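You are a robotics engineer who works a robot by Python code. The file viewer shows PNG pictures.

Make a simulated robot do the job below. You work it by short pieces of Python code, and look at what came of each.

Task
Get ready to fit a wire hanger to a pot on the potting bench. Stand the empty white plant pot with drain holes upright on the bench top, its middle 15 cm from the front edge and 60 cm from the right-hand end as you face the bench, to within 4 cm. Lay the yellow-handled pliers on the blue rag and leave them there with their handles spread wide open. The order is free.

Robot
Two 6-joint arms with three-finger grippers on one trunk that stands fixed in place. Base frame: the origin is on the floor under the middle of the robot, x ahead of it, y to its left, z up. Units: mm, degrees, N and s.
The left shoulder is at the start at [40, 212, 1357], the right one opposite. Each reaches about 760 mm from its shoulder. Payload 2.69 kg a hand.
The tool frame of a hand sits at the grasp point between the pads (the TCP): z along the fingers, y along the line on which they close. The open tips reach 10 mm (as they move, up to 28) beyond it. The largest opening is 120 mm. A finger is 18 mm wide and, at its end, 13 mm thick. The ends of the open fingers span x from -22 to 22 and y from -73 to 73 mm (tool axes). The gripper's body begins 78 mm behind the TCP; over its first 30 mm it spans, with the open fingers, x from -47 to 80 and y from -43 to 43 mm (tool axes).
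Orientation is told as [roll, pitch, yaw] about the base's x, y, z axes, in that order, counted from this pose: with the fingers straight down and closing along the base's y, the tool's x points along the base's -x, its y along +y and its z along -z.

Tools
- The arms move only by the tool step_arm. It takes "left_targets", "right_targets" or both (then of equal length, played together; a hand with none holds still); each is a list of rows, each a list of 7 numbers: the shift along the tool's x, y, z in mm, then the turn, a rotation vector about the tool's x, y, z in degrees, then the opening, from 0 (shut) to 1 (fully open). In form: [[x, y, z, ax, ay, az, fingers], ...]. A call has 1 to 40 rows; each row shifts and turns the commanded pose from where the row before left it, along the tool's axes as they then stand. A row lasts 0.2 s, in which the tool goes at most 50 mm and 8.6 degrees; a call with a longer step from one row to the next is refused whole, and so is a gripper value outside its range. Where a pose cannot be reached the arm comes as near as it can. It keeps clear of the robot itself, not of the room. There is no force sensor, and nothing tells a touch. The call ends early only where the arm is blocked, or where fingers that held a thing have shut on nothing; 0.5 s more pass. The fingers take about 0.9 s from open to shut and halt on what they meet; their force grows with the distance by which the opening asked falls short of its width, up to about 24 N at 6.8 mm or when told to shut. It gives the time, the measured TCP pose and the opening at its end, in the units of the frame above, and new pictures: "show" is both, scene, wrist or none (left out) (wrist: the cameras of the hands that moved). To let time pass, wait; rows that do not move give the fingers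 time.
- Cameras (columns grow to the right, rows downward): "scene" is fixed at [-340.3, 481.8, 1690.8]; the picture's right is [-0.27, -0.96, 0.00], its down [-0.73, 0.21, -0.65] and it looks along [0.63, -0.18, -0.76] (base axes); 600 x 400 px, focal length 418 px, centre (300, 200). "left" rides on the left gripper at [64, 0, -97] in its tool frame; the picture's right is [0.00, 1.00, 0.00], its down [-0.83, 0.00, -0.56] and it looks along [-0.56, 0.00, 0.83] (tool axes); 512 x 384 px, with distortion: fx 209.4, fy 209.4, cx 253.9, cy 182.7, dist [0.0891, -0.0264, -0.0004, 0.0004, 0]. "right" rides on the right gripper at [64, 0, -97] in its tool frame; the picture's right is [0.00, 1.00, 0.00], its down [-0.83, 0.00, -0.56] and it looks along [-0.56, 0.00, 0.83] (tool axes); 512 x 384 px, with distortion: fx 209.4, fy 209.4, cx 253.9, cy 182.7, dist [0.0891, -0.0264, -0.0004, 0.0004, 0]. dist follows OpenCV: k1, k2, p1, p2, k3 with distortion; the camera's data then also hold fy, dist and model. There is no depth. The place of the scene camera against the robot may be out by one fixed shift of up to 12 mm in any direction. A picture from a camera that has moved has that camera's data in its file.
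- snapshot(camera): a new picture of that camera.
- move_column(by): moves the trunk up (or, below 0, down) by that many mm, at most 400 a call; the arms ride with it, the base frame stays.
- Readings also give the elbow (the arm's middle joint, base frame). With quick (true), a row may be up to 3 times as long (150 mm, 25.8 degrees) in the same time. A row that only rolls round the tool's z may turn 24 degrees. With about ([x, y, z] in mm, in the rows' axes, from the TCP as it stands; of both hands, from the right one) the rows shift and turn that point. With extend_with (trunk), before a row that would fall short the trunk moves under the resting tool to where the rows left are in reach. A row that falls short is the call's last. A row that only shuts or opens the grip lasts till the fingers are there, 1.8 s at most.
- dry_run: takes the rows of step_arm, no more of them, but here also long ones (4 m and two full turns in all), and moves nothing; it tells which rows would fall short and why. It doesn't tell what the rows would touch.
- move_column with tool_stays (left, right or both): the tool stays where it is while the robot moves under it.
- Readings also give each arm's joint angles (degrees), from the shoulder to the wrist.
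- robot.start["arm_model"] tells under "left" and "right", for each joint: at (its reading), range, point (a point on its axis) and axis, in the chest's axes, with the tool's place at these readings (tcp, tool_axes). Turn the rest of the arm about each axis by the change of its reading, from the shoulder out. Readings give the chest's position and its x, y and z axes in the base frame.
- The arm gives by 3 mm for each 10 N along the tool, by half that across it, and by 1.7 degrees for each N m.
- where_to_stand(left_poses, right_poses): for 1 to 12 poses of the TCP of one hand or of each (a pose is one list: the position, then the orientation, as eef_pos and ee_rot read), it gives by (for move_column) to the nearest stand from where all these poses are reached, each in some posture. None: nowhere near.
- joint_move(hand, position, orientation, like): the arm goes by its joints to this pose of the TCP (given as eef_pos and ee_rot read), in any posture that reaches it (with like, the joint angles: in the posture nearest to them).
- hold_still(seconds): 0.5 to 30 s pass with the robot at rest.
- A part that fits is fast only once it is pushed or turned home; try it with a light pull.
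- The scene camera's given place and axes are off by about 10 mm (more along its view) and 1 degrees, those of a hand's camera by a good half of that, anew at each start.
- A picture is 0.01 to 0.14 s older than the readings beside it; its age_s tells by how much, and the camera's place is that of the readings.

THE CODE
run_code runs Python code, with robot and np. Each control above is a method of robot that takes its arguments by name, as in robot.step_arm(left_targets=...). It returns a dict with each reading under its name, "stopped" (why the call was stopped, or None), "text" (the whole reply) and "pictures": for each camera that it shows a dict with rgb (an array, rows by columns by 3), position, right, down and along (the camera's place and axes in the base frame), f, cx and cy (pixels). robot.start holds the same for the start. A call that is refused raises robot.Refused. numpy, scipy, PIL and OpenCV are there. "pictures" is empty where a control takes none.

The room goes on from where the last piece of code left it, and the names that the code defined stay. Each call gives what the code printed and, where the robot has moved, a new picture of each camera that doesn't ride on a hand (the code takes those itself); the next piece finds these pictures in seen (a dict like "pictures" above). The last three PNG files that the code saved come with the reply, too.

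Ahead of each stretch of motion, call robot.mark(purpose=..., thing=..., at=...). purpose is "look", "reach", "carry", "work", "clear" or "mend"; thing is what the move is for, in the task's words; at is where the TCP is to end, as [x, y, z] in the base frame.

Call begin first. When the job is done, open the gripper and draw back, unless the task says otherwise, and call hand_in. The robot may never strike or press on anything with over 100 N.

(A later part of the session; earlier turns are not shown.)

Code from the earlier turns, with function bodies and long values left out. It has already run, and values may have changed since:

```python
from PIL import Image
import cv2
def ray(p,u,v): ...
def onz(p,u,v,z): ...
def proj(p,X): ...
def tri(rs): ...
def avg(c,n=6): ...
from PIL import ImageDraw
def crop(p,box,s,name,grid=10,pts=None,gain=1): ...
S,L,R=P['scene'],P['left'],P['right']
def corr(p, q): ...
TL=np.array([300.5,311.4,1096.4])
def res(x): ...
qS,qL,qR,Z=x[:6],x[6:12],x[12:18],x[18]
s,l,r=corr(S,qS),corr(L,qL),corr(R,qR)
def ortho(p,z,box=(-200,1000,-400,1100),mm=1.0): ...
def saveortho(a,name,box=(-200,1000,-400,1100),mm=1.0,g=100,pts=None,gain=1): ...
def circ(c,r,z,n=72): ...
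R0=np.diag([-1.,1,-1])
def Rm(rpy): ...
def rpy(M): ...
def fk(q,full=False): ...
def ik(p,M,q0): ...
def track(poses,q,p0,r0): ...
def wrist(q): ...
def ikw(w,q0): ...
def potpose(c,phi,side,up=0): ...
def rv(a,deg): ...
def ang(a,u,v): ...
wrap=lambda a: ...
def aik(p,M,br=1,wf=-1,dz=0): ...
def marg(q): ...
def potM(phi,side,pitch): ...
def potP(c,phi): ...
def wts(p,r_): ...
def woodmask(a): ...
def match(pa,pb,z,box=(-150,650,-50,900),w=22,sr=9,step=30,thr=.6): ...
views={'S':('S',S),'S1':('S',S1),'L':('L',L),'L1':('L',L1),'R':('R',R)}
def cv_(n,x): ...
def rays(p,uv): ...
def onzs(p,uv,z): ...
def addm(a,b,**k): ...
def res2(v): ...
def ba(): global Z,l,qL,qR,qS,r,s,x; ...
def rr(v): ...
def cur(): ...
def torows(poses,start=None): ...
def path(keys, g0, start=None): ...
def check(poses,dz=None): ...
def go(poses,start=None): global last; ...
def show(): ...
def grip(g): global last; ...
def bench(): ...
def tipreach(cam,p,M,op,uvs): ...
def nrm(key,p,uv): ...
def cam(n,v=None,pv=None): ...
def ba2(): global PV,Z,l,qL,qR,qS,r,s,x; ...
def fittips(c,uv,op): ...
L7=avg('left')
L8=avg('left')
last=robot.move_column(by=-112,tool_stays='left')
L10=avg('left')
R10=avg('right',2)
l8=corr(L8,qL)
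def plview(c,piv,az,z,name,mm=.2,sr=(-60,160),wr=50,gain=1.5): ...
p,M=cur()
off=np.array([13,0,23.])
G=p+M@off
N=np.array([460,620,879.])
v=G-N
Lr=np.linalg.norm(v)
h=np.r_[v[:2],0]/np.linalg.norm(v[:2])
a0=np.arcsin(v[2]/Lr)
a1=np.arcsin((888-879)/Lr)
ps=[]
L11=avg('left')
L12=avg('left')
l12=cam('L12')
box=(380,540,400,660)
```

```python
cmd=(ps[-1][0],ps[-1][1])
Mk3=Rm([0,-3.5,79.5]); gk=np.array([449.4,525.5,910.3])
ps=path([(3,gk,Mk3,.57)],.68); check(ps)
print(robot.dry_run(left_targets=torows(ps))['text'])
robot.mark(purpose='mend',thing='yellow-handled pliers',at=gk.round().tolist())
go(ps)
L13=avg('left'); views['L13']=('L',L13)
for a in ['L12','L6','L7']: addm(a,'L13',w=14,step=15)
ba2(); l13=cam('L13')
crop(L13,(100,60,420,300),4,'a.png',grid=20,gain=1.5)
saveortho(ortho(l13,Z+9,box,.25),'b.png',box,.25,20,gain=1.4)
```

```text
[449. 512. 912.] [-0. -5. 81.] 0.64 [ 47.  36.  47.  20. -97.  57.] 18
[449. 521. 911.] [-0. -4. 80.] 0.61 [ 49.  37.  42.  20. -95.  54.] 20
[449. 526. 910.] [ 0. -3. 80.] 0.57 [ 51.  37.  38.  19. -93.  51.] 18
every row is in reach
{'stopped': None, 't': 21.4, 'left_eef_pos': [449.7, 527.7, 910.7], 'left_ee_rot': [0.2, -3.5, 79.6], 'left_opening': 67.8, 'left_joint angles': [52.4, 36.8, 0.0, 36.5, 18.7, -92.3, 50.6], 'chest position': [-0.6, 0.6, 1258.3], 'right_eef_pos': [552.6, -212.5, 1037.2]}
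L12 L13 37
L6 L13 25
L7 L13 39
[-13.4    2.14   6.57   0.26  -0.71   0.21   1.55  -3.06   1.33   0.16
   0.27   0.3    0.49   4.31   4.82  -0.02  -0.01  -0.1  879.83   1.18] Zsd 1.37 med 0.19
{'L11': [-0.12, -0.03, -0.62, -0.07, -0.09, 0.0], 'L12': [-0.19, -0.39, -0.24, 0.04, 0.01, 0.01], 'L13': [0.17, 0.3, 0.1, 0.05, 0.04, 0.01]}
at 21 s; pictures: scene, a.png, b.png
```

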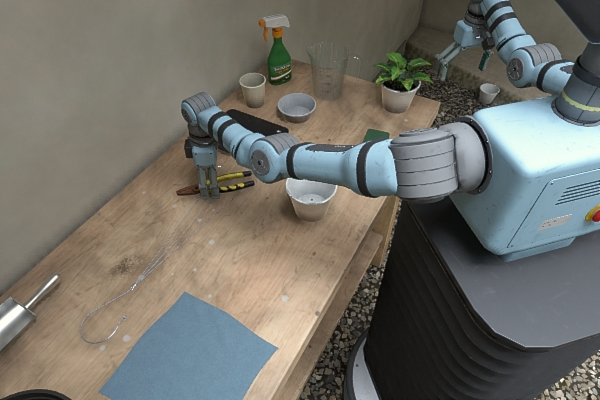

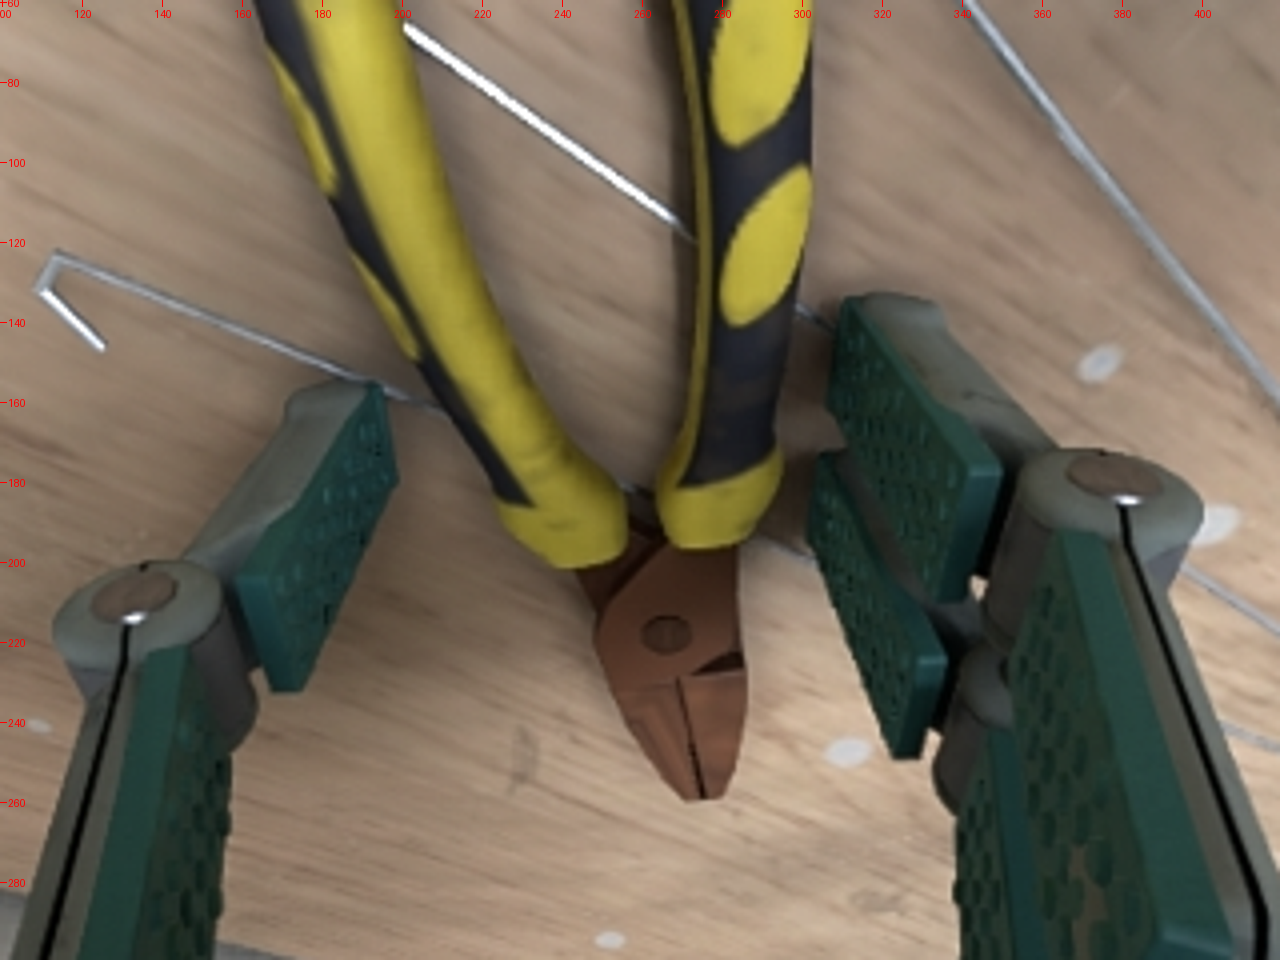

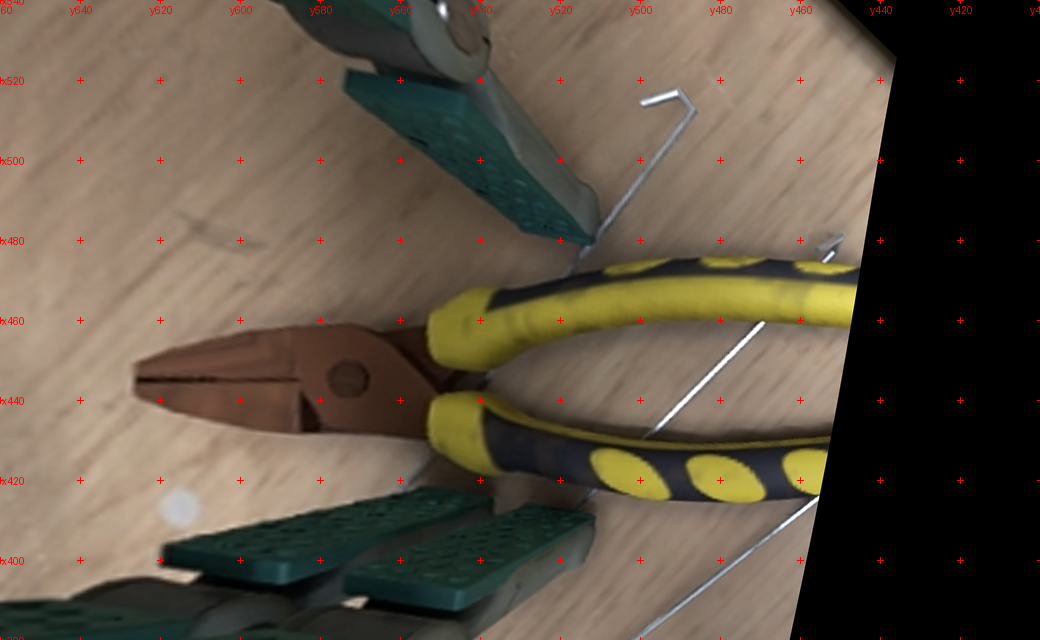

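```python
grip(0)
L14=avg('left')
crop(L14,(100,0,420,300),3,'a.png',grid=20,gain=1.5)
if 44<last['left_opening']<56:
    robot.mark(purpose='carry',thing='yellow-handled pliers',at=[-10,642,912])
    last=robot.move_column(by=30); show()
    L15=avg('left')
    crop(L15,(100,0,420,300),3,'b.png',grid=20,gain=1.5)
```

```text
{'stopped': None, 't': 22.7, 'left_eef_pos': [449.4, 526.8, 910.0], 'left_ee_rot': [0.1, -3.6, 79.7], 'left_opening': 49.8, 'left_joint angles': [52.0, 37.0, 0.0, 37.2, 19.1, -92.7, 50.7], 'chest position': [-1.1, 0.2, 1258.3], 'right_eef_pos': [552.2, -212.9, 1037.4]}
{'stopped': None, 't': 23.7, 'left_eef_pos': [450.0, 526.9, 939.6], 'left_ee_rot': [0.0, -3.6, 79.7], 'left_opening': 49.8, 'left_joint angles': [51.7, 37.0, 0.0, 37.7, 19.2, -92.8, 50.9], 'chest position': [1.6, 1.4, 1287.5], 'right_eef_pos': [552.9, -211.1, 1066.6]}
at 24 s; pictures: scene, a.png, b.png
```

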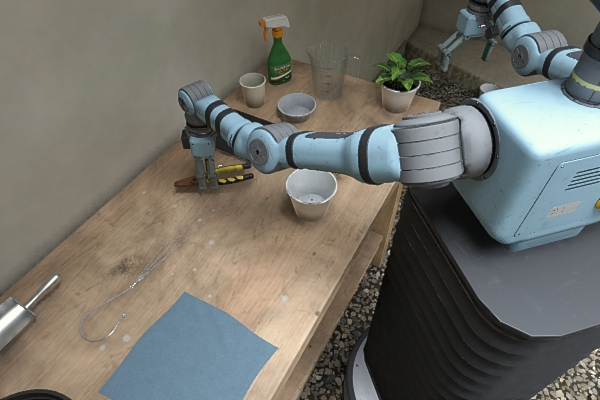

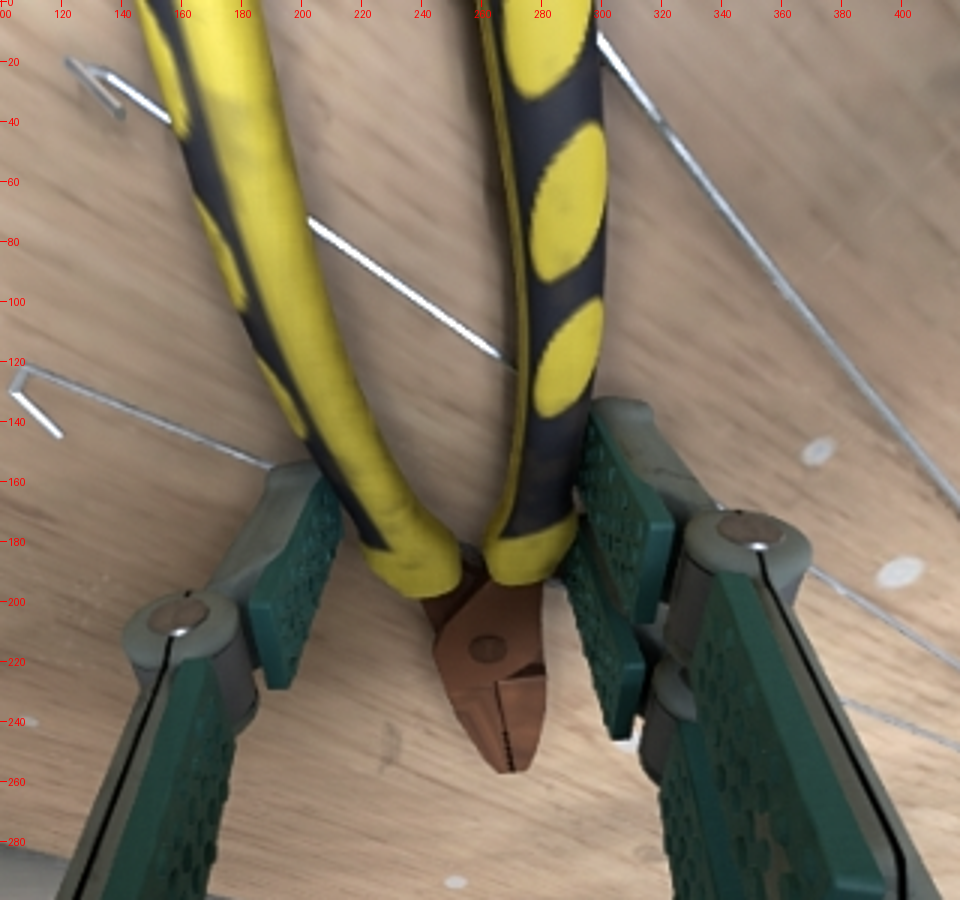

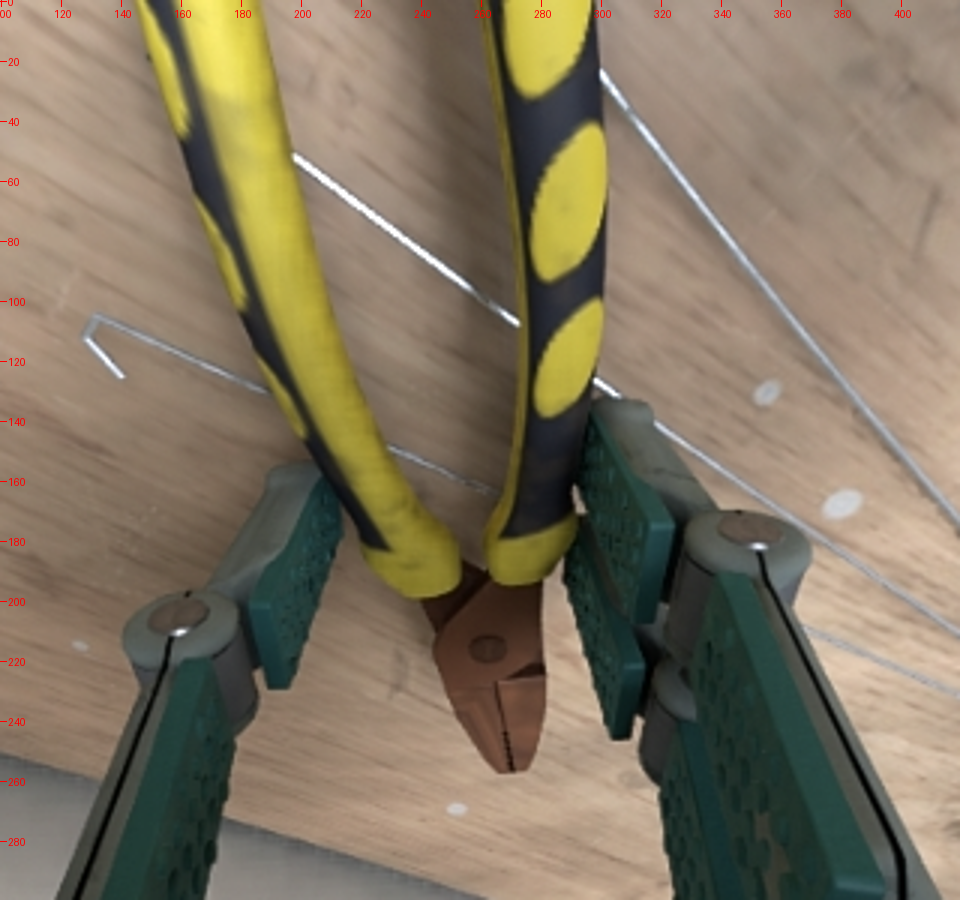

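```python
rb=(-200,220,420,860)
A=ortho(s,Z+1,rb); f=A.astype(float); m=((f[...,2]>f[...,0]*1.2)&(f[...,2]>90)).astype(np.uint8)
# the corner outside the picture, by symmetry
cv2.fillPoly(m,[np.array([[rb[3]-y_,rb[1]-x_] for x_,y_ in [(-15,780),(-80,545),(-172,630)]],np.int32)],1)
m=cv2.morphologyEx(m,cv2.MORPH_CLOSE,np.ones((15,15),np.uint8))
DT=cv2.distanceTransform(m,cv2.DIST_L2,5)-cv2.distanceTransform(1-m,cv2.DIST_L2,5)
dt=lambda q:DT[int(round(rb[1]-q[0])),int(round(rb[3]-q[1]))]
out=[]
for az in range(150,235,10):
  u=np.array([np.cos(np.radians(az)),np.sin(np.radians(az))]); n=np.array([-u[1],u[0]])
  for cx_ in range(-30,31,5):
    for cy_ in range(625,676,5):
        c=np.array([cx_,cy_]); pv=c+45*u+3*n
        pts=[pv+53*u,pv-138*u+68*n,pv-138*u-68*n]; e=min(dt(q) for q in pts)
        if e<0: continue
        q1=aik([*c,911],Rm([0,-3.6,az-10]),dz=13); q2=aik([*(pv-92*u),930],Rm([0,-7,az]),dz=13)
        q3=aik([*c,911],Rm([3,-4.5,az-10]),dz=13)
        out.append((az,cx_,cy_,round(float(e)),round(marg(q1)),round(marg(q3)),round(marg(q2))))
out.sort(key=lambda o:-min(o[5],o[6])-.3*o[3])
for o in out[:25]: print(o)
print(Rm([3,-4.5,172])[:,2])
saveortho(ortho(s,Z+1,rb,.5),'a.png',rb,.5,50)
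```

```text
(210, -30, 655, 11, 4, 14, 12)
(210, -25, 655, 8, 4, 14, 12)
(210, -30, 650, 15, 0, 9, 11)
(220, -20, 645, 18, -1, 8, 12)
(210, -25, 650, 11, 1, 10, 10)
(210, -20, 655, 4, 5, 14, 12)
(220, -10, 645, 13, 0, 9, 12)
(220, -15, 645, 16, 0, 8, 12)
(210, -15, 650, 5, 2, 11, 11)
(210, -20, 650, 8, 1, 10, 11)
(210, -15, 655, 1, 5, 14, 12)
(220, 5, 645, 3, 2, 11, 12)
(220, 0, 645, 6, 2, 10, 12)
(220, -5, 645, 9, 1, 9, 12)
(220, -25, 650, 18, 2, 11, 6)
(210, -10, 650, 1, 2, 11, 11)
(200, -30, 660, 4, 6, 15, 10)
(220, -25, 645, 14, -1, 7, 12)
(220, -20, 650, 16, 3, 11, 6)
(210, -25, 645, 15, -3, 6, 9)
(210, -30, 660, 8, 7, 14, 8)
(200, -30, 650, 11, -1, 8, 7)
(220, -30, 645, 11, -2, 7, 12)
(220, -30, 650, 14, 2, 11, 6)
(230, -10, 640, 14, -2, 6, 7)
[-0.08487282 -0.0409222  -0.99555109]
at 24 s; pictures: a.png
```

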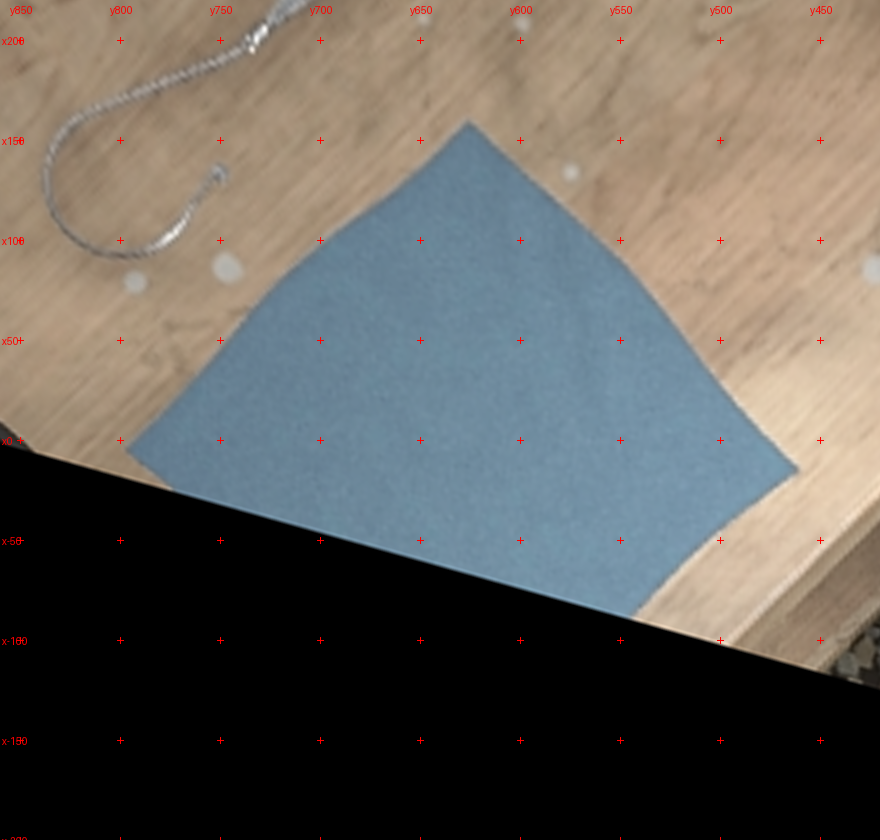

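```python
robot.mark(purpose='carry',thing='yellow-handled pliers',at=[-18,649,912])
last=robot.move_column(by=last['trunk travel left (down, up)'][1]-1); show()
ps=path([(5,[335,565,1003],Rm([0,-3.6,112]),0),(5,[185,615,972],Rm([1,-3.6,148]),0),(5,[60,643,944],Rm([3,-5,182]),0),(4,[-12,651,928],Rm([4,-6,205]),0)],0); check(ps)
print(robot.dry_run(left_targets=torows(ps))['text'])
```

```text
{'stopped': None, 't': 25.3, 'left_eef_pos': [451.0, 525.6, 1020.0], 'left_ee_rot': [0.0, -3.7, 79.6], 'left_opening': 49.8, 'left_joint angles': [51.8, 36.9, 0.0, 37.2, 19.0, -92.3, 50.8], 'chest position': [0.3, 0.9, 1369.8], 'right_eef_pos': [552.2, -212.0, 1147.7]}
[ 443.  528. 1019.] [-0. -4. 86.] 0.0 [ 50.  38.  40.  20. -94.  58.] 20
[ 423.  535. 1016.] [-0. -4. 93.] 0.0 [ 44.  41.  48.  25. -96.  66.] 19
[ 395.  545. 1012.] [-0. -4. 99.] 0.0 [ 36.  45.  55.  32. -98.  75.] 17
[ 364.  555. 1008.] [ -0.  -4. 106.] 0.0 [ 27.  50.  62.  40. -97.  84.] 18
[ 335.  565. 1003.] [  0.  -4. 112.] 0.0 [ 19.  55.  67.  48. -95.  93.] 20
[307. 575. 998.] [  0.  -4. 119.] 0.0 [ 11.  60.  69.  55. -91. 101.] 22
[276. 586. 992.] [  0.  -4. 126.] 0.0 [  0.  66.  71.  64. -84. 110.] 16
[245. 596. 985.] [  1.  -4. 134.] 0.0 [-13.  73.  72.  75. -75. 117.] 9
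[214. 607. 978.] [  1.  -4. 141.] 0.0 [-30.  82.  72.  89. -61. 122.] 0
[185. 615. 972.] [  1.  -4. 148.] 0.0 None -99
[158. 622. 966.] [  1.  -4. 155.] 0.0 None -99
[131. 629. 960.] [  2.  -4. 162.] 0.0 None -99
[106. 635. 954.] [  2.  -4. 168.] 0.0 None -99
[ 82. 639. 949.] [  3.  -5. 175.] 0.0 None -99
[ 60. 643. 944.] [   3.   -5. -178.] 0.0 None -99
[ 37. 646. 939.] [   3.   -5. -172.] 0.0 [-78.  86.  56. 154. -40. 116.] -12
[ 14. 648. 934.] [   4.   -5. -167.] 0.0 [-68.  79.  52. 141. -45. 123.] -2
[ -5. 650. 930.] [   4.   -6. -161.] 0.0 [-63.  75.  47. 136. -49. 127.] 3
[-12. 651. 928.] [   4.   -6. -155.] 0.0 [-60.  72.  44. 134. -52. 130.] 6
left hand would fall short: row 10, 11, 12 (row 10: the arm can't take that pose from this posture; short by 21.0 mm and 5.0 degrees; another posture of the arm reaches the last pose; with extend_with the robot looks for a place from which the rows are in reach)
at 25 s; pictures: scene
```

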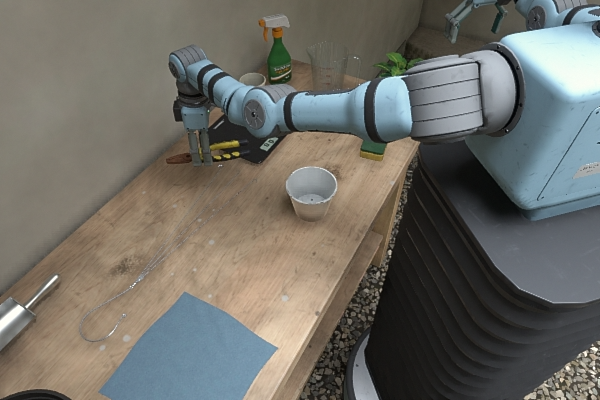

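```python
ps=path([(5,[335,600,997],Rm([0,-3.6,112]),0),(5,[190,655,966],Rm([1,-3.6,148]),0),(5,[62,664,942],Rm([3,-4.5,182]),0),(4,[-14,656,926],Rm([3.5,-5,205]),0)],0); check(ps)
dr=robot.dry_run(left_targets=torows(ps))['text']; print(dr)
```

```text
[ 443.  531. 1018.] [-0. -4. 86.] 0.0 [ 50.  38.  38.  20. -93.  57.] 18
[ 423.  546. 1014.] [-0. -4. 93.] 0.0 [ 46.  41.  42.  24. -94.  63.] 21
[ 394.  565. 1009.] [-0. -4. 99.] 0.0 [ 40.  45.  47.  30. -94.  69.] 21
[ 364.  584. 1003.] [ -0.  -4. 106.] 0.0 [ 33.  50.  50.  36. -93.  76.] 22
[335. 600. 997.] [  0.  -4. 112.] 0.0 [ 27.  54.  52.  43. -91.  82.] 24
[308. 613. 991.] [  0.  -4. 119.] 0.0 [ 21.  58.  53.  49. -89.  88.] 24
[278. 627. 985.] [  0.  -4. 126.] 0.0 [ 14.  62.  53.  56. -85.  94.] 20
[248. 639. 978.] [  1.  -4. 134.] 0.0 [  6.  65.  52.  63. -81. 100.] 17
[218. 649. 972.] [  1.  -4. 141.] 0.0 [ -3.  69.  52.  71. -77. 105.] 13
[190. 655. 966.] [  1.  -4. 148.] 0.0 [-13.  72.  52.  80. -71. 111.] 10
[163. 658. 961.] [  1.  -4. 155.] 0.0 [-23.  75.  53.  90. -66. 115.] 7
[136. 660. 956.] [  2.  -4. 162.] 0.0 [-33.  77.  52. 100. -60. 118.] 5
[110. 662. 951.] [  2.  -4. 168.] 0.0 [-42.  79.  51. 109. -56. 119.] 3
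[ 85. 664. 946.] [  3.  -4. 175.] 0.0 [-47.  79.  50. 116. -54. 121.] 3
[ 62. 664. 942.] [   3.   -5. -178.] 0.0 [-50.  77.  47. 121. -54. 122.] 5
[ 38. 663. 937.] [   3.   -5. -172.] 0.0 [-54.  76.  46. 126. -52. 123.] 6
[ 13. 660. 932.] [   3.   -5. -167.] 0.0 [-57.  74.  45. 130. -51. 124.] 8
[ -6. 657. 928.] [   3.   -5. -161.] 0.0 [-58.  73.  43. 132. -51. 126.] 8
[-14. 656. 926.] [   3.   -5. -155.] 0.0 [-57.  71.  42. 133. -52. 129.] 9
every row is in reach
at 25 s; pictures: scene
```

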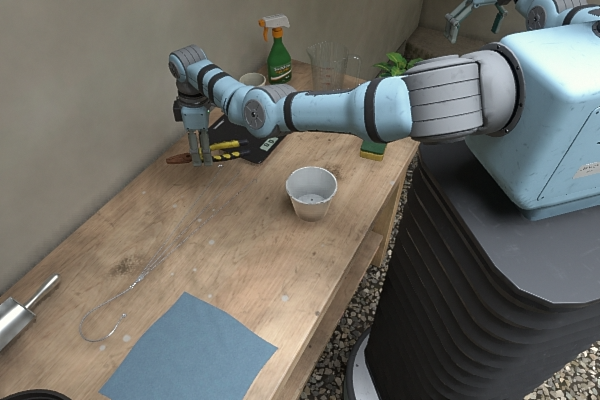

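```python
go(ps)
L16=avg('left'); views['L16']=('L',L16); l16=cam('L16')
crop(L16,(0,0,512,384),3,'a.png',grid=20,gain=1.1)
saveortho(ortho(l16,Z+1,rb,.5),'b.png',rb,.5,50)
```

```text
{'stopped': None, 't': 29.6, 'left_eef_pos': [-16.5, 657.1, 928.7], 'left_ee_rot': [3.6, -5.1, -154.8], 'left_opening': 49.6, 'left_joint angles': [-59.2, 71.9, 0.0, 41.9, 135.3, -52.2, 128.2], 'chest position': [-0.0, 1.2, 1369.4], 'right_eef_pos': [552.5, -210.9, 1149.4]}
at 30 s; pictures: scene, a.png, b.png
```

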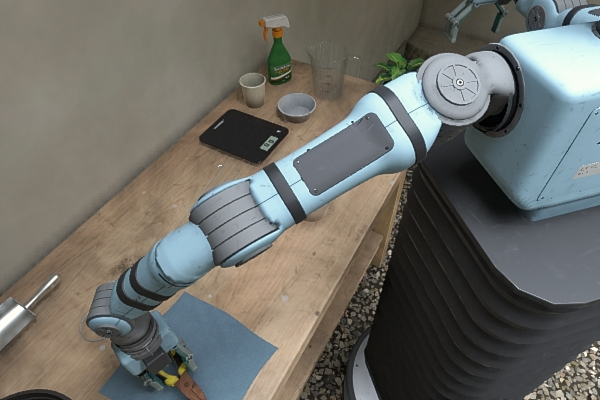

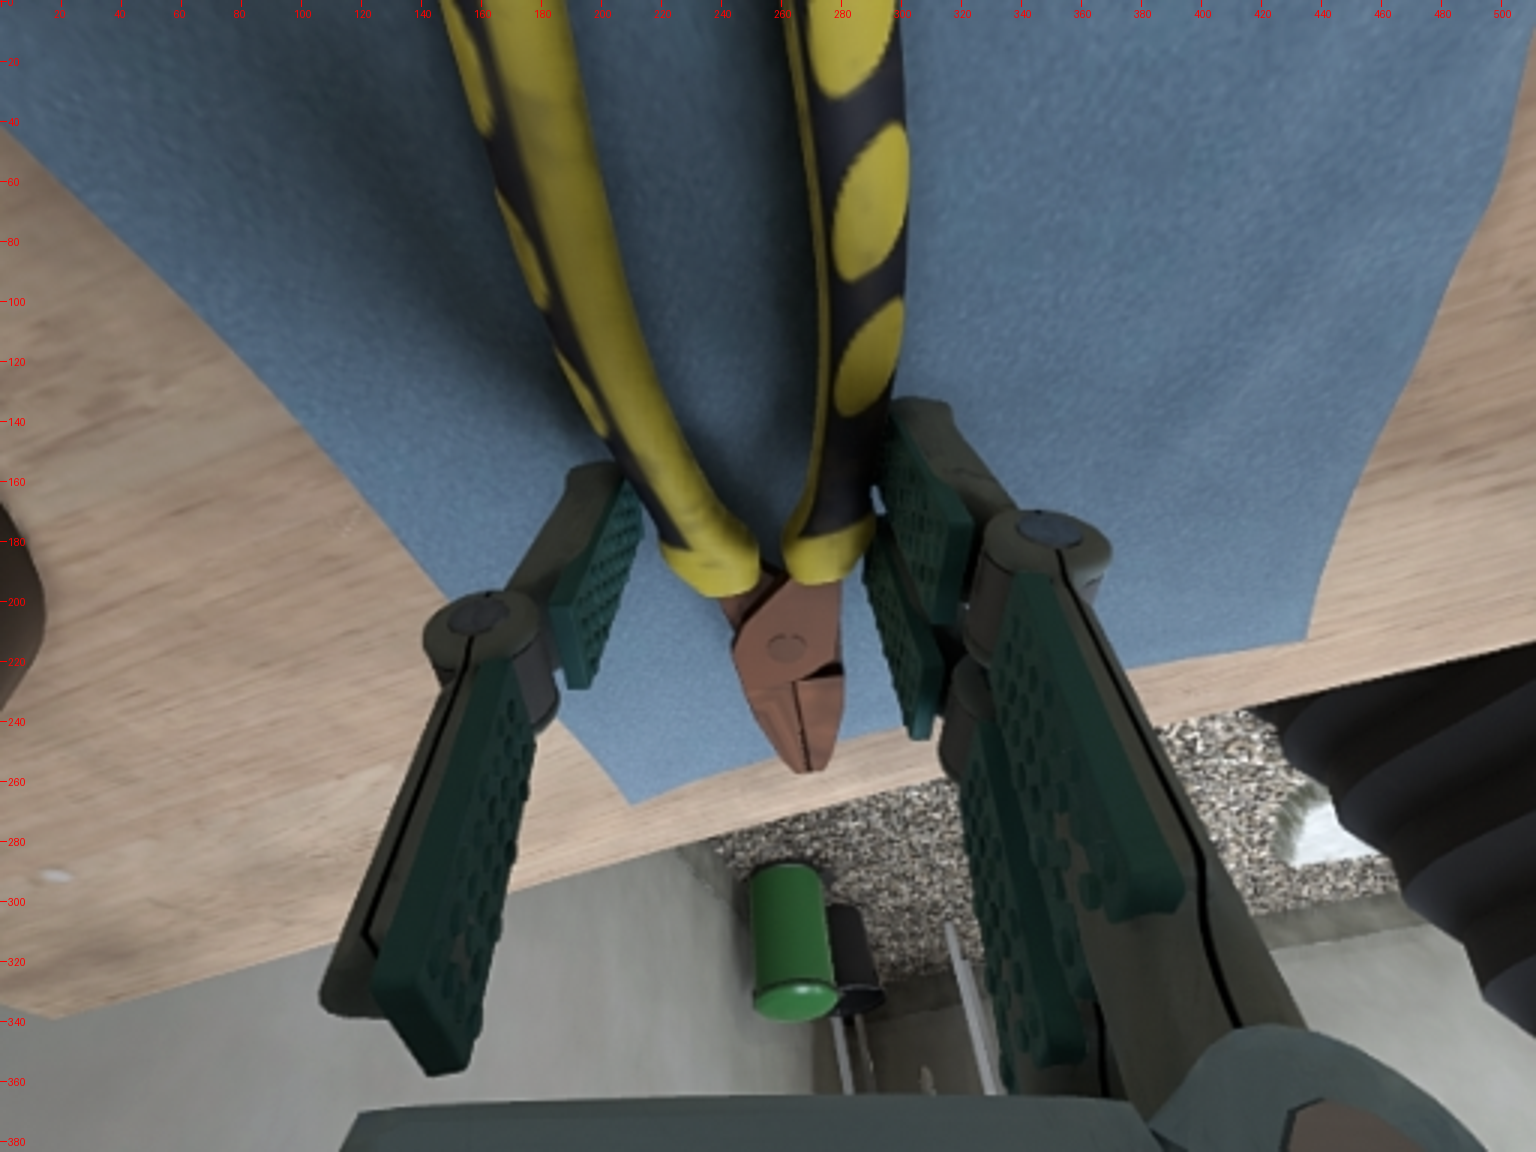

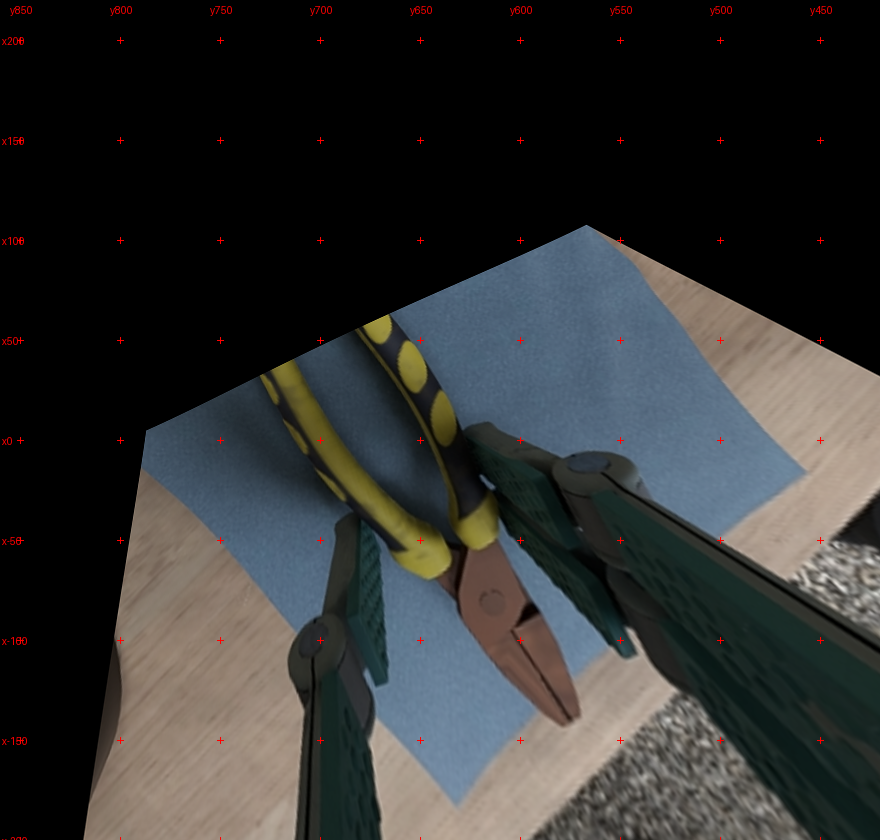

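```python
addm('S','L16',w=12,step=10,thr=.55); addm('L1','L16',w=12,step=10,thr=.55)
ba2(); l16=cam('L16')
print(tri([ray(s,277.7,347.4),ray(l16,435.3,212.7)]))
Mr=Rm([1.5,-4,205]); gr=np.array([-18,649,913.])
ps=path([(4,gr,Mr,0)],0); check(ps)
print(robot.dry_run(left_targets=torows(ps))['text'])
```

```text
S L16 3
L1 L16 0
[-12.51   2.31   6.2    0.27  -0.75   0.17   1.57  -3.26   1.41   0.17
   0.3    0.25   0.48   4.15   5.06  -0.02  -0.    -0.1  879.6    0.88] Zsd 1.32 med 0.2
{'L12': [-0.16, -0.36, -0.26, 0.04, 0.02, 0.02], 'L13': [0.22, 0.34, 0.09, 0.04, 0.05, 0.02], 'L16': [-0.02, -0.34, 0.04, 0.08, -0.02, -0.07]}
(array([-14.42675572, 459.91540884, 881.47534483]), [0.7, 0.7])
[-17. 656. 926.] [   3.   -5. -155.] 0.0 [-60.  72.  43. 135. -50. 129.] 6
[-17. 653. 921.] [   3.   -5. -155.] 0.0 [-61.  72.  45. 135. -48. 130.] 5
[-18. 650. 915.] [   2.   -4. -155.] 0.0 [-61.  71.  47. 134. -46. 131.] 5
[-18. 649. 913.] [   2.   -4. -155.] 0.0 [-62.  71.  48. 134. -45. 131.] 4
every row is in reach
at 30 s; pictures: scene
```

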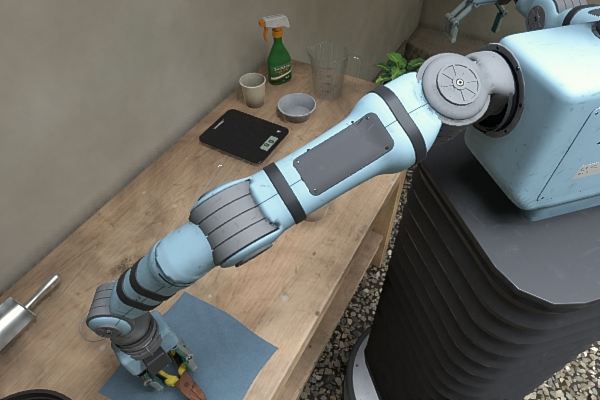

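```python
gr=np.array([-18,649,912.3])
ps=path([(4,gr,Mr,0)],0); go(ps)
if last['stopped'] is None and abs(last['left_eef_pos'][2]-912)<4:
    robot.mark(purpose='clear',thing='yellow-handled pliers',at=[5,664,934])
    grip(.66)
L17=avg('left'); views['L17']=('L',L17); l17=cam('L17')
crop(L17,(0,0,512,384),3,'a.png',grid=20,gain=1.2)
pb=(-130,110,550,770)
saveortho(ortho(l17,890,pb,.25),'b.png',pb,.25,20,gain=1.4)
```

```text
{'stopped': None, 't': 30.7, 'left_eef_pos': [-17.1, 648.0, 912.5], 'left_ee_rot': [1.5, -4.2, -154.9], 'left_opening': 49.6, 'left_joint angles': [-61.1, 71.0, 0.0, 47.7, 132.7, -45.0, 132.0], 'chest position': [-0.2, 1.2, 1369.4], 'right_eef_pos': [552.3, -210.9, 1149.5]}
{'stopped': None, 't': 31.5, 'left_eef_pos': [-17.0, 647.7, 911.4], 'left_ee_rot': [1.5, -4.2, -154.9], 'left_opening': 79.0, 'left_joint angles': [-60.1, 70.6, 0.0, 47.2, 131.7, -45.4, 132.2], 'chest position': [-0.2, 0.6, 1369.4], 'right_eef_pos': [552.3, -211.4, 1149.3]}
at 32 s; pictures: scene, a.png, b.png
```

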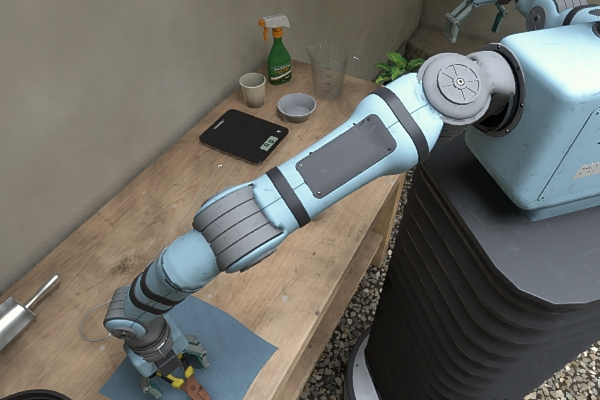

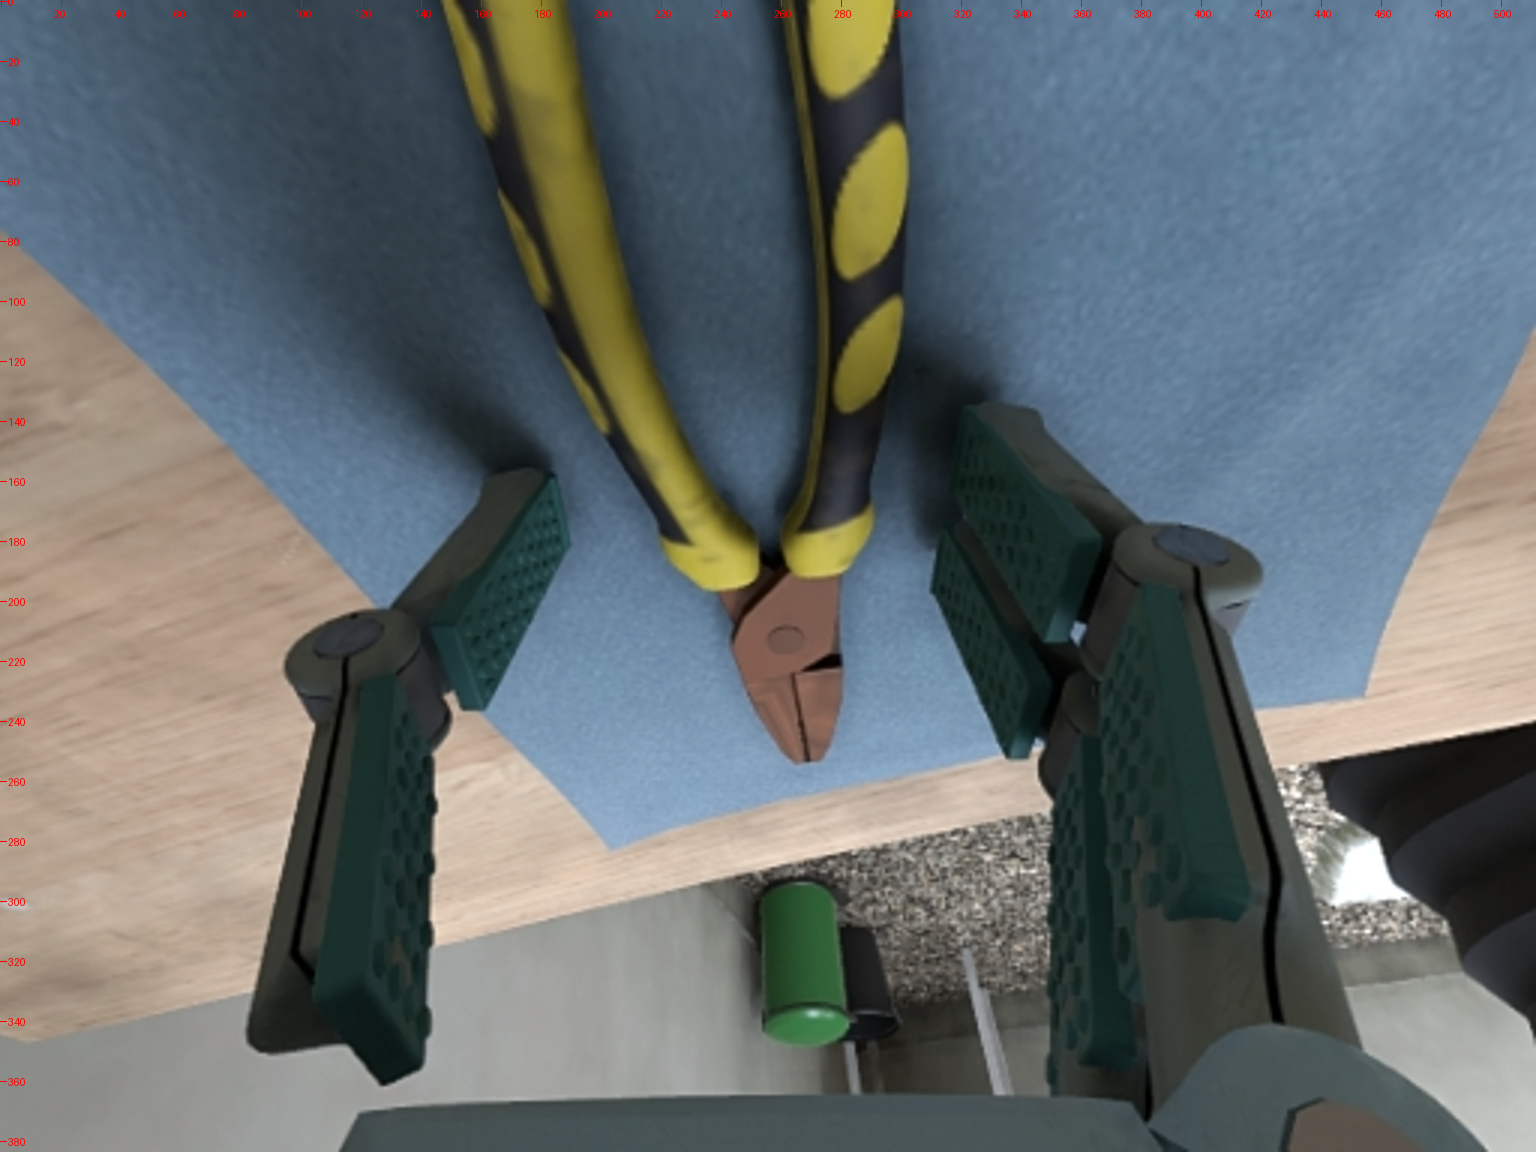

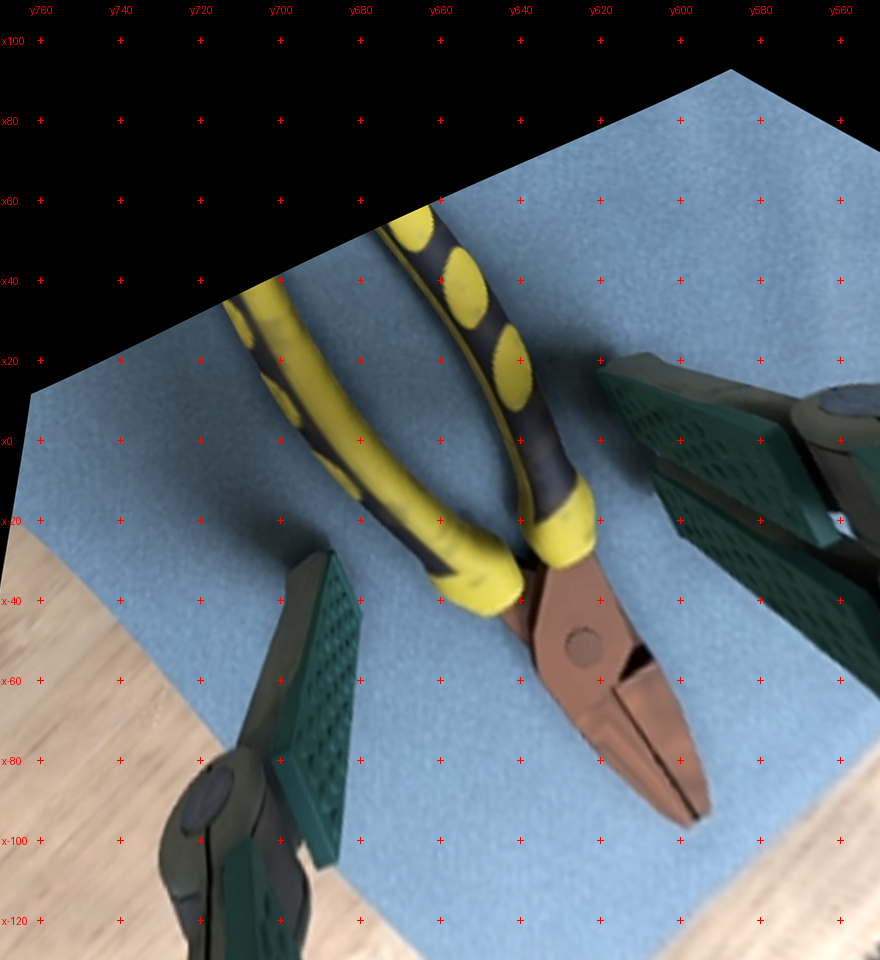

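```python
piv=np.array([-51,625.]); az=214.5
plview(l17,piv,az,890,'a.png')
u=np.array([np.cos(np.radians(az)),np.sin(np.radians(az))])
for pt in (2,0,-2,-4):
    M=Rm([0,pt,az]); print(pt)
    check([(np.r_[piv-98*u,z]-M@[0,2.4,26],M,0) for z in (910,885)])
```

```text
2
[ 28. 682. 936.] [   0.    2. -145.] 0 [-62.  76.  46. 142. -43. 138.] 4
[ 28. 682. 911.] [   0.    2. -145.] 0 [-43.  68.  36. 121. -50. 141.] 14
0
[ 28. 682. 936.] [   0.    0. -145.] 0 [-56.  75.  43. 133. -48. 142.] 7
[ 28. 682. 911.] [   0.    0. -145.] 0 [-36.  67.  32. 114. -55. 141.] 12
-2
[ 29. 683. 936.] [   0.   -2. -145.] 0 [-48.  73.  39. 124. -53. 144.] 9
[ 29. 683. 911.] [   0.   -2. -145.] 0 [-27.  66.  25. 106. -60. 140.] 5
-4
[ 30. 684. 936.] [   0.   -4. -145.] 0 [-40.  71.  34. 116. -59. 144.] 11
[ 30. 684. 911.] [   0.   -4. -145.] 0 None -99
at 32 s; pictures: a.png
```

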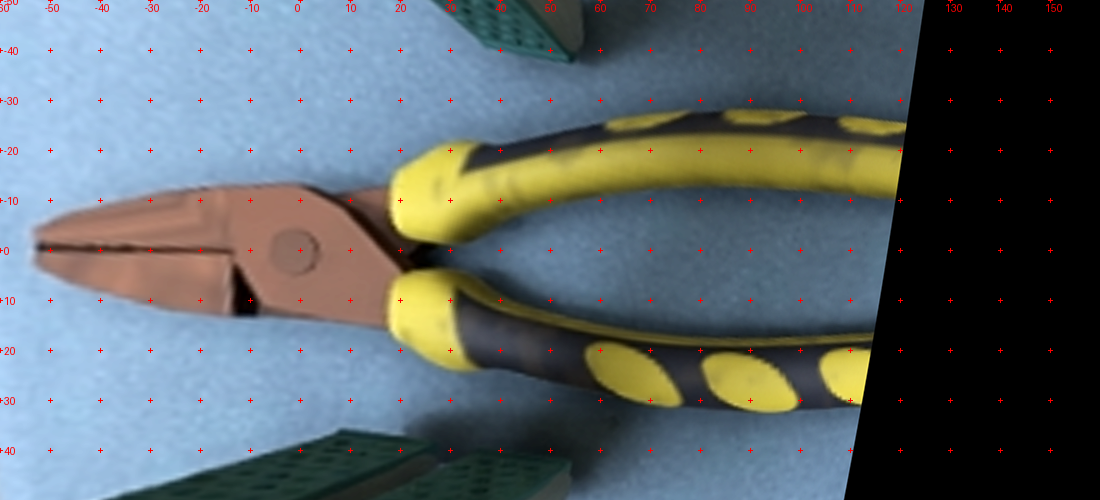

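```python
az=215.9; u=np.array([np.cos(np.radians(az)),np.sin(np.radians(az))]); Ms=Rm([0,0,az])
tipc=piv-92*u; hov=np.r_[tipc,908.5]-Ms@[0,2.4,26]
ps=path([(2,[-2,661,932],Rm([1.5,-3.5,211]),.66),(4,hov,Ms,0)],.66); check(ps)
dr=robot.dry_run(left_targets=torows(ps))['text']; print(dr)
if 'every row' in dr:
    robot.mark(purpose='reach',thing='handles of the yellow-handled pliers',at=(hov-[0,0,23]).round().tolist())
    last=robot.step_arm(left_targets=torows(ps)); show()
    L18=avg('left'); views['L18']=('L',L18); l18=cam('L18')
    crop(L18,(100,0,420,300),4,'a.png',grid=20,gain=1.4)
    plview(l18,piv,az,890,'b.png')
```

```text
[-11. 653. 921.] [   1.   -4. -152.] 0.66 [-64.  73.  48. 138. -44. 133.] 2
[ -2. 661. 932.] [   1.   -3. -149.] 0.66 [-65.  75.  47. 141. -46. 135.] 1
[  6. 667. 933.] [   1.   -3. -148.] 0.5 [-62.  75.  45. 139. -47. 137.] 4
[ 13. 674. 934.] [   1.   -2. -147.] 0.33 [-59.  74.  44. 135. -48. 139.] 7
[ 20. 679. 934.] [   0.   -1. -145.] 0.17 [-56.  74.  42. 133. -49. 141.] 8
[ 22. 681. 934.] [   0.    0. -144.] 0.0 [-57.  74.  43. 135. -47. 142.] 8
every row is in reach
{'stopped': None, 't': 33.1, 'left_eef_pos': [22.5, 680.4, 934.3], 'left_ee_rot': [0.2, -0.1, -144.5], 'left_opening': 0.0, 'left_joint angles': [-55.6, 73.8, 0.0, 42.0, 133.1, -48.2, 141.7], 'chest position': [-0.1, 0.6, 1369.4], 'right_eef_pos': [552.4, -211.4, 1149.3]}
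at 33 s; pictures: scene, a.png, b.png
```

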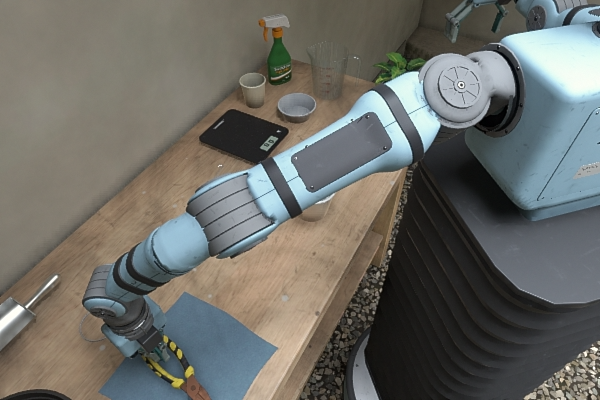

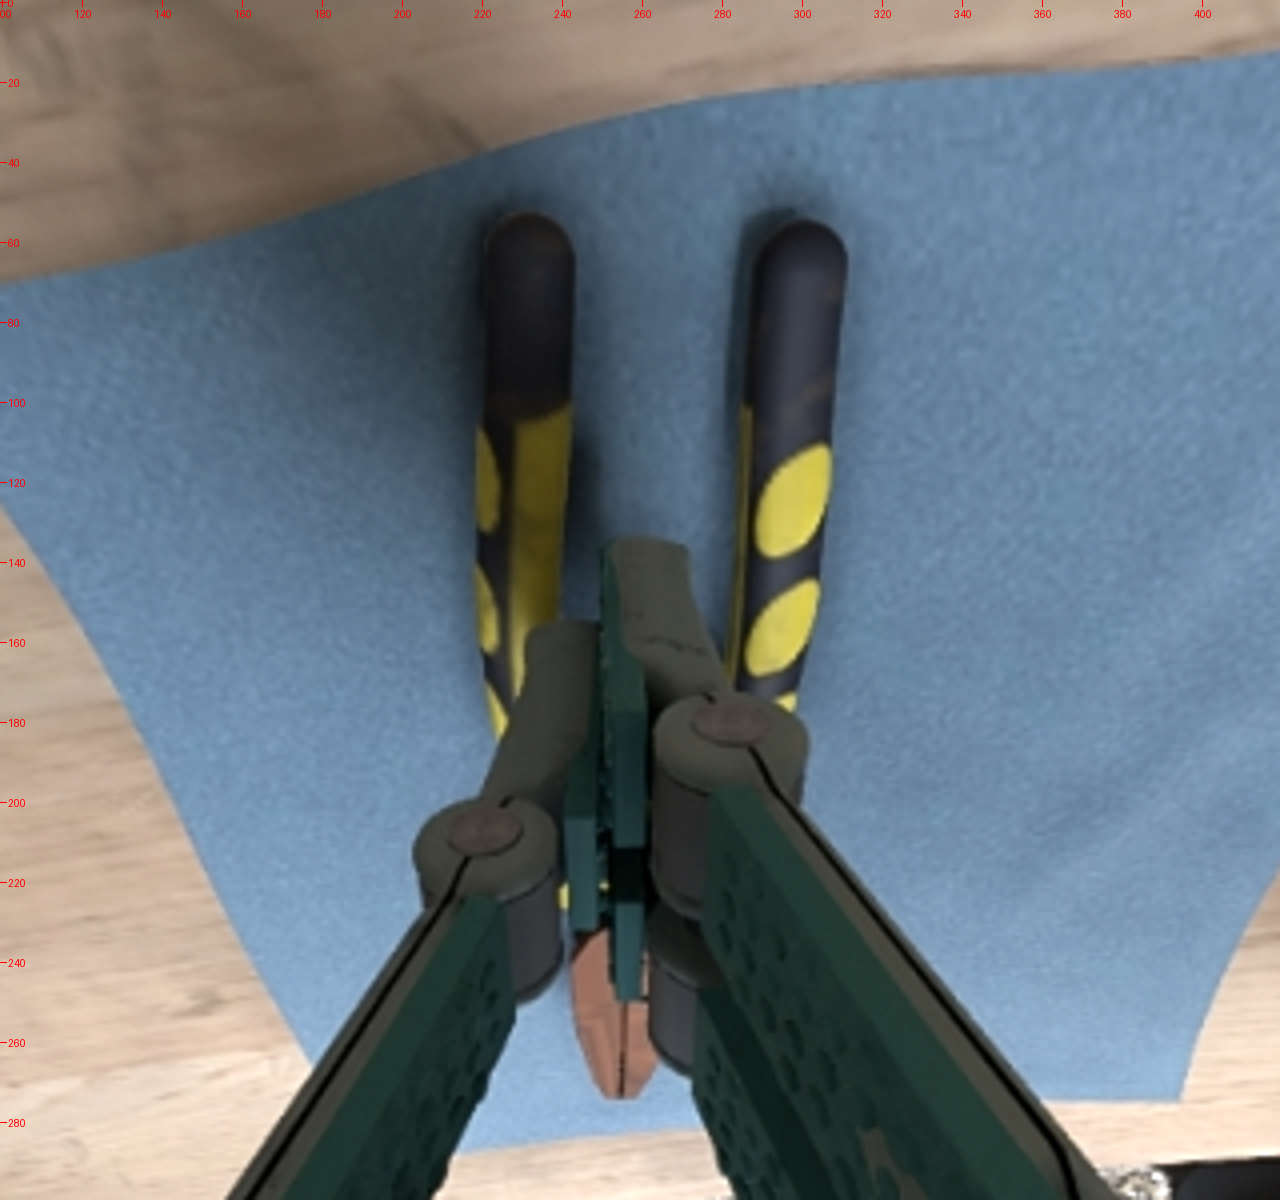

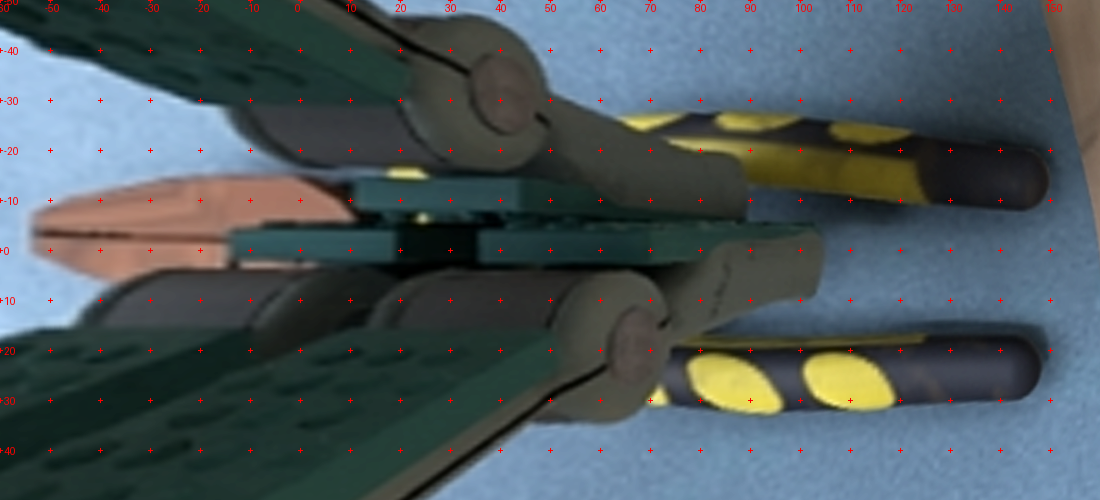

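```python
p,M=cur()
L19=avg('left')
for n_,c in (('18',L18),('19',L19)): print(n_,M.T@(c['position']-p),M.T@c['along'],M.T@c['right'])
print('0',R0.T@(L['position']-TL),R0.T@L['along'])
M7=Rm([0.1,-7.9,82.6]); print('7',M7.T@(L7['position']-[453.5,542.2,910.3]),M7.T@L7['along'])
M7=Rm([1.5,-4.2,-154.9]); print('17',M7.T@(L17['position']-[-17,647.7,911.4]),M7.T@L17['along'])
l19=corr(L19,qL)
T=lambda X:(M.T@(X-p)).round(1)
print('tips',T(onz(l19,249.5,156,908.5)),T(onz(l19,231,160,908.5)),T(onz(l19,271.5,138,908.5)))
for v,a,b in [(100,242.5,285),(130,241.3,282.8),(152,239.5,281.5)]: print(T(onz(l19,a,v,890)),T(onz(l19,b,v,890)))
print('nose',T(onz(l19,254.5,273,891)))
crop(L19,(200,80,320,200),9,'a.png',grid=10,gain=1.6)
```

```text
18 [ 61.79295366  -3.01226239 -94.51908354] [-0.55690048 -0.00331128  0.83066674] [-0.00429874  0.99999074  0.00109812]
19 [ 61.79295366  -3.01226239 -94.51908354] [-0.55690048 -0.00331128  0.83066674] [-0.00429874  0.99999074  0.00109812]
0 [ 66.1   0.  -96.2] [-0.5557 -0.0021  0.8314]
7 [ 63.57942088   3.28711449 -95.741747  ] [-0.55564564 -0.00235443  0.83145864]
17 [ 63.1264401   -1.38845475 -95.64907085] [-0.55574314 -0.00258638  0.83135083]
tips [ 5.5 -3.8 25.8] [  2.8 -15.4  25.7] [17.   9.3 25.8]
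[33.9 -7.8 44.2] [33.7 18.2 44.3]
[15.4 -9.3 44.2] [15.1 18.3 44.3]
[ -0.5 -11.2  44.3] [-0.9 18.6 44.4]
nose [-141.9   -1.1   43.5]
at 33 s; pictures: a.png
```

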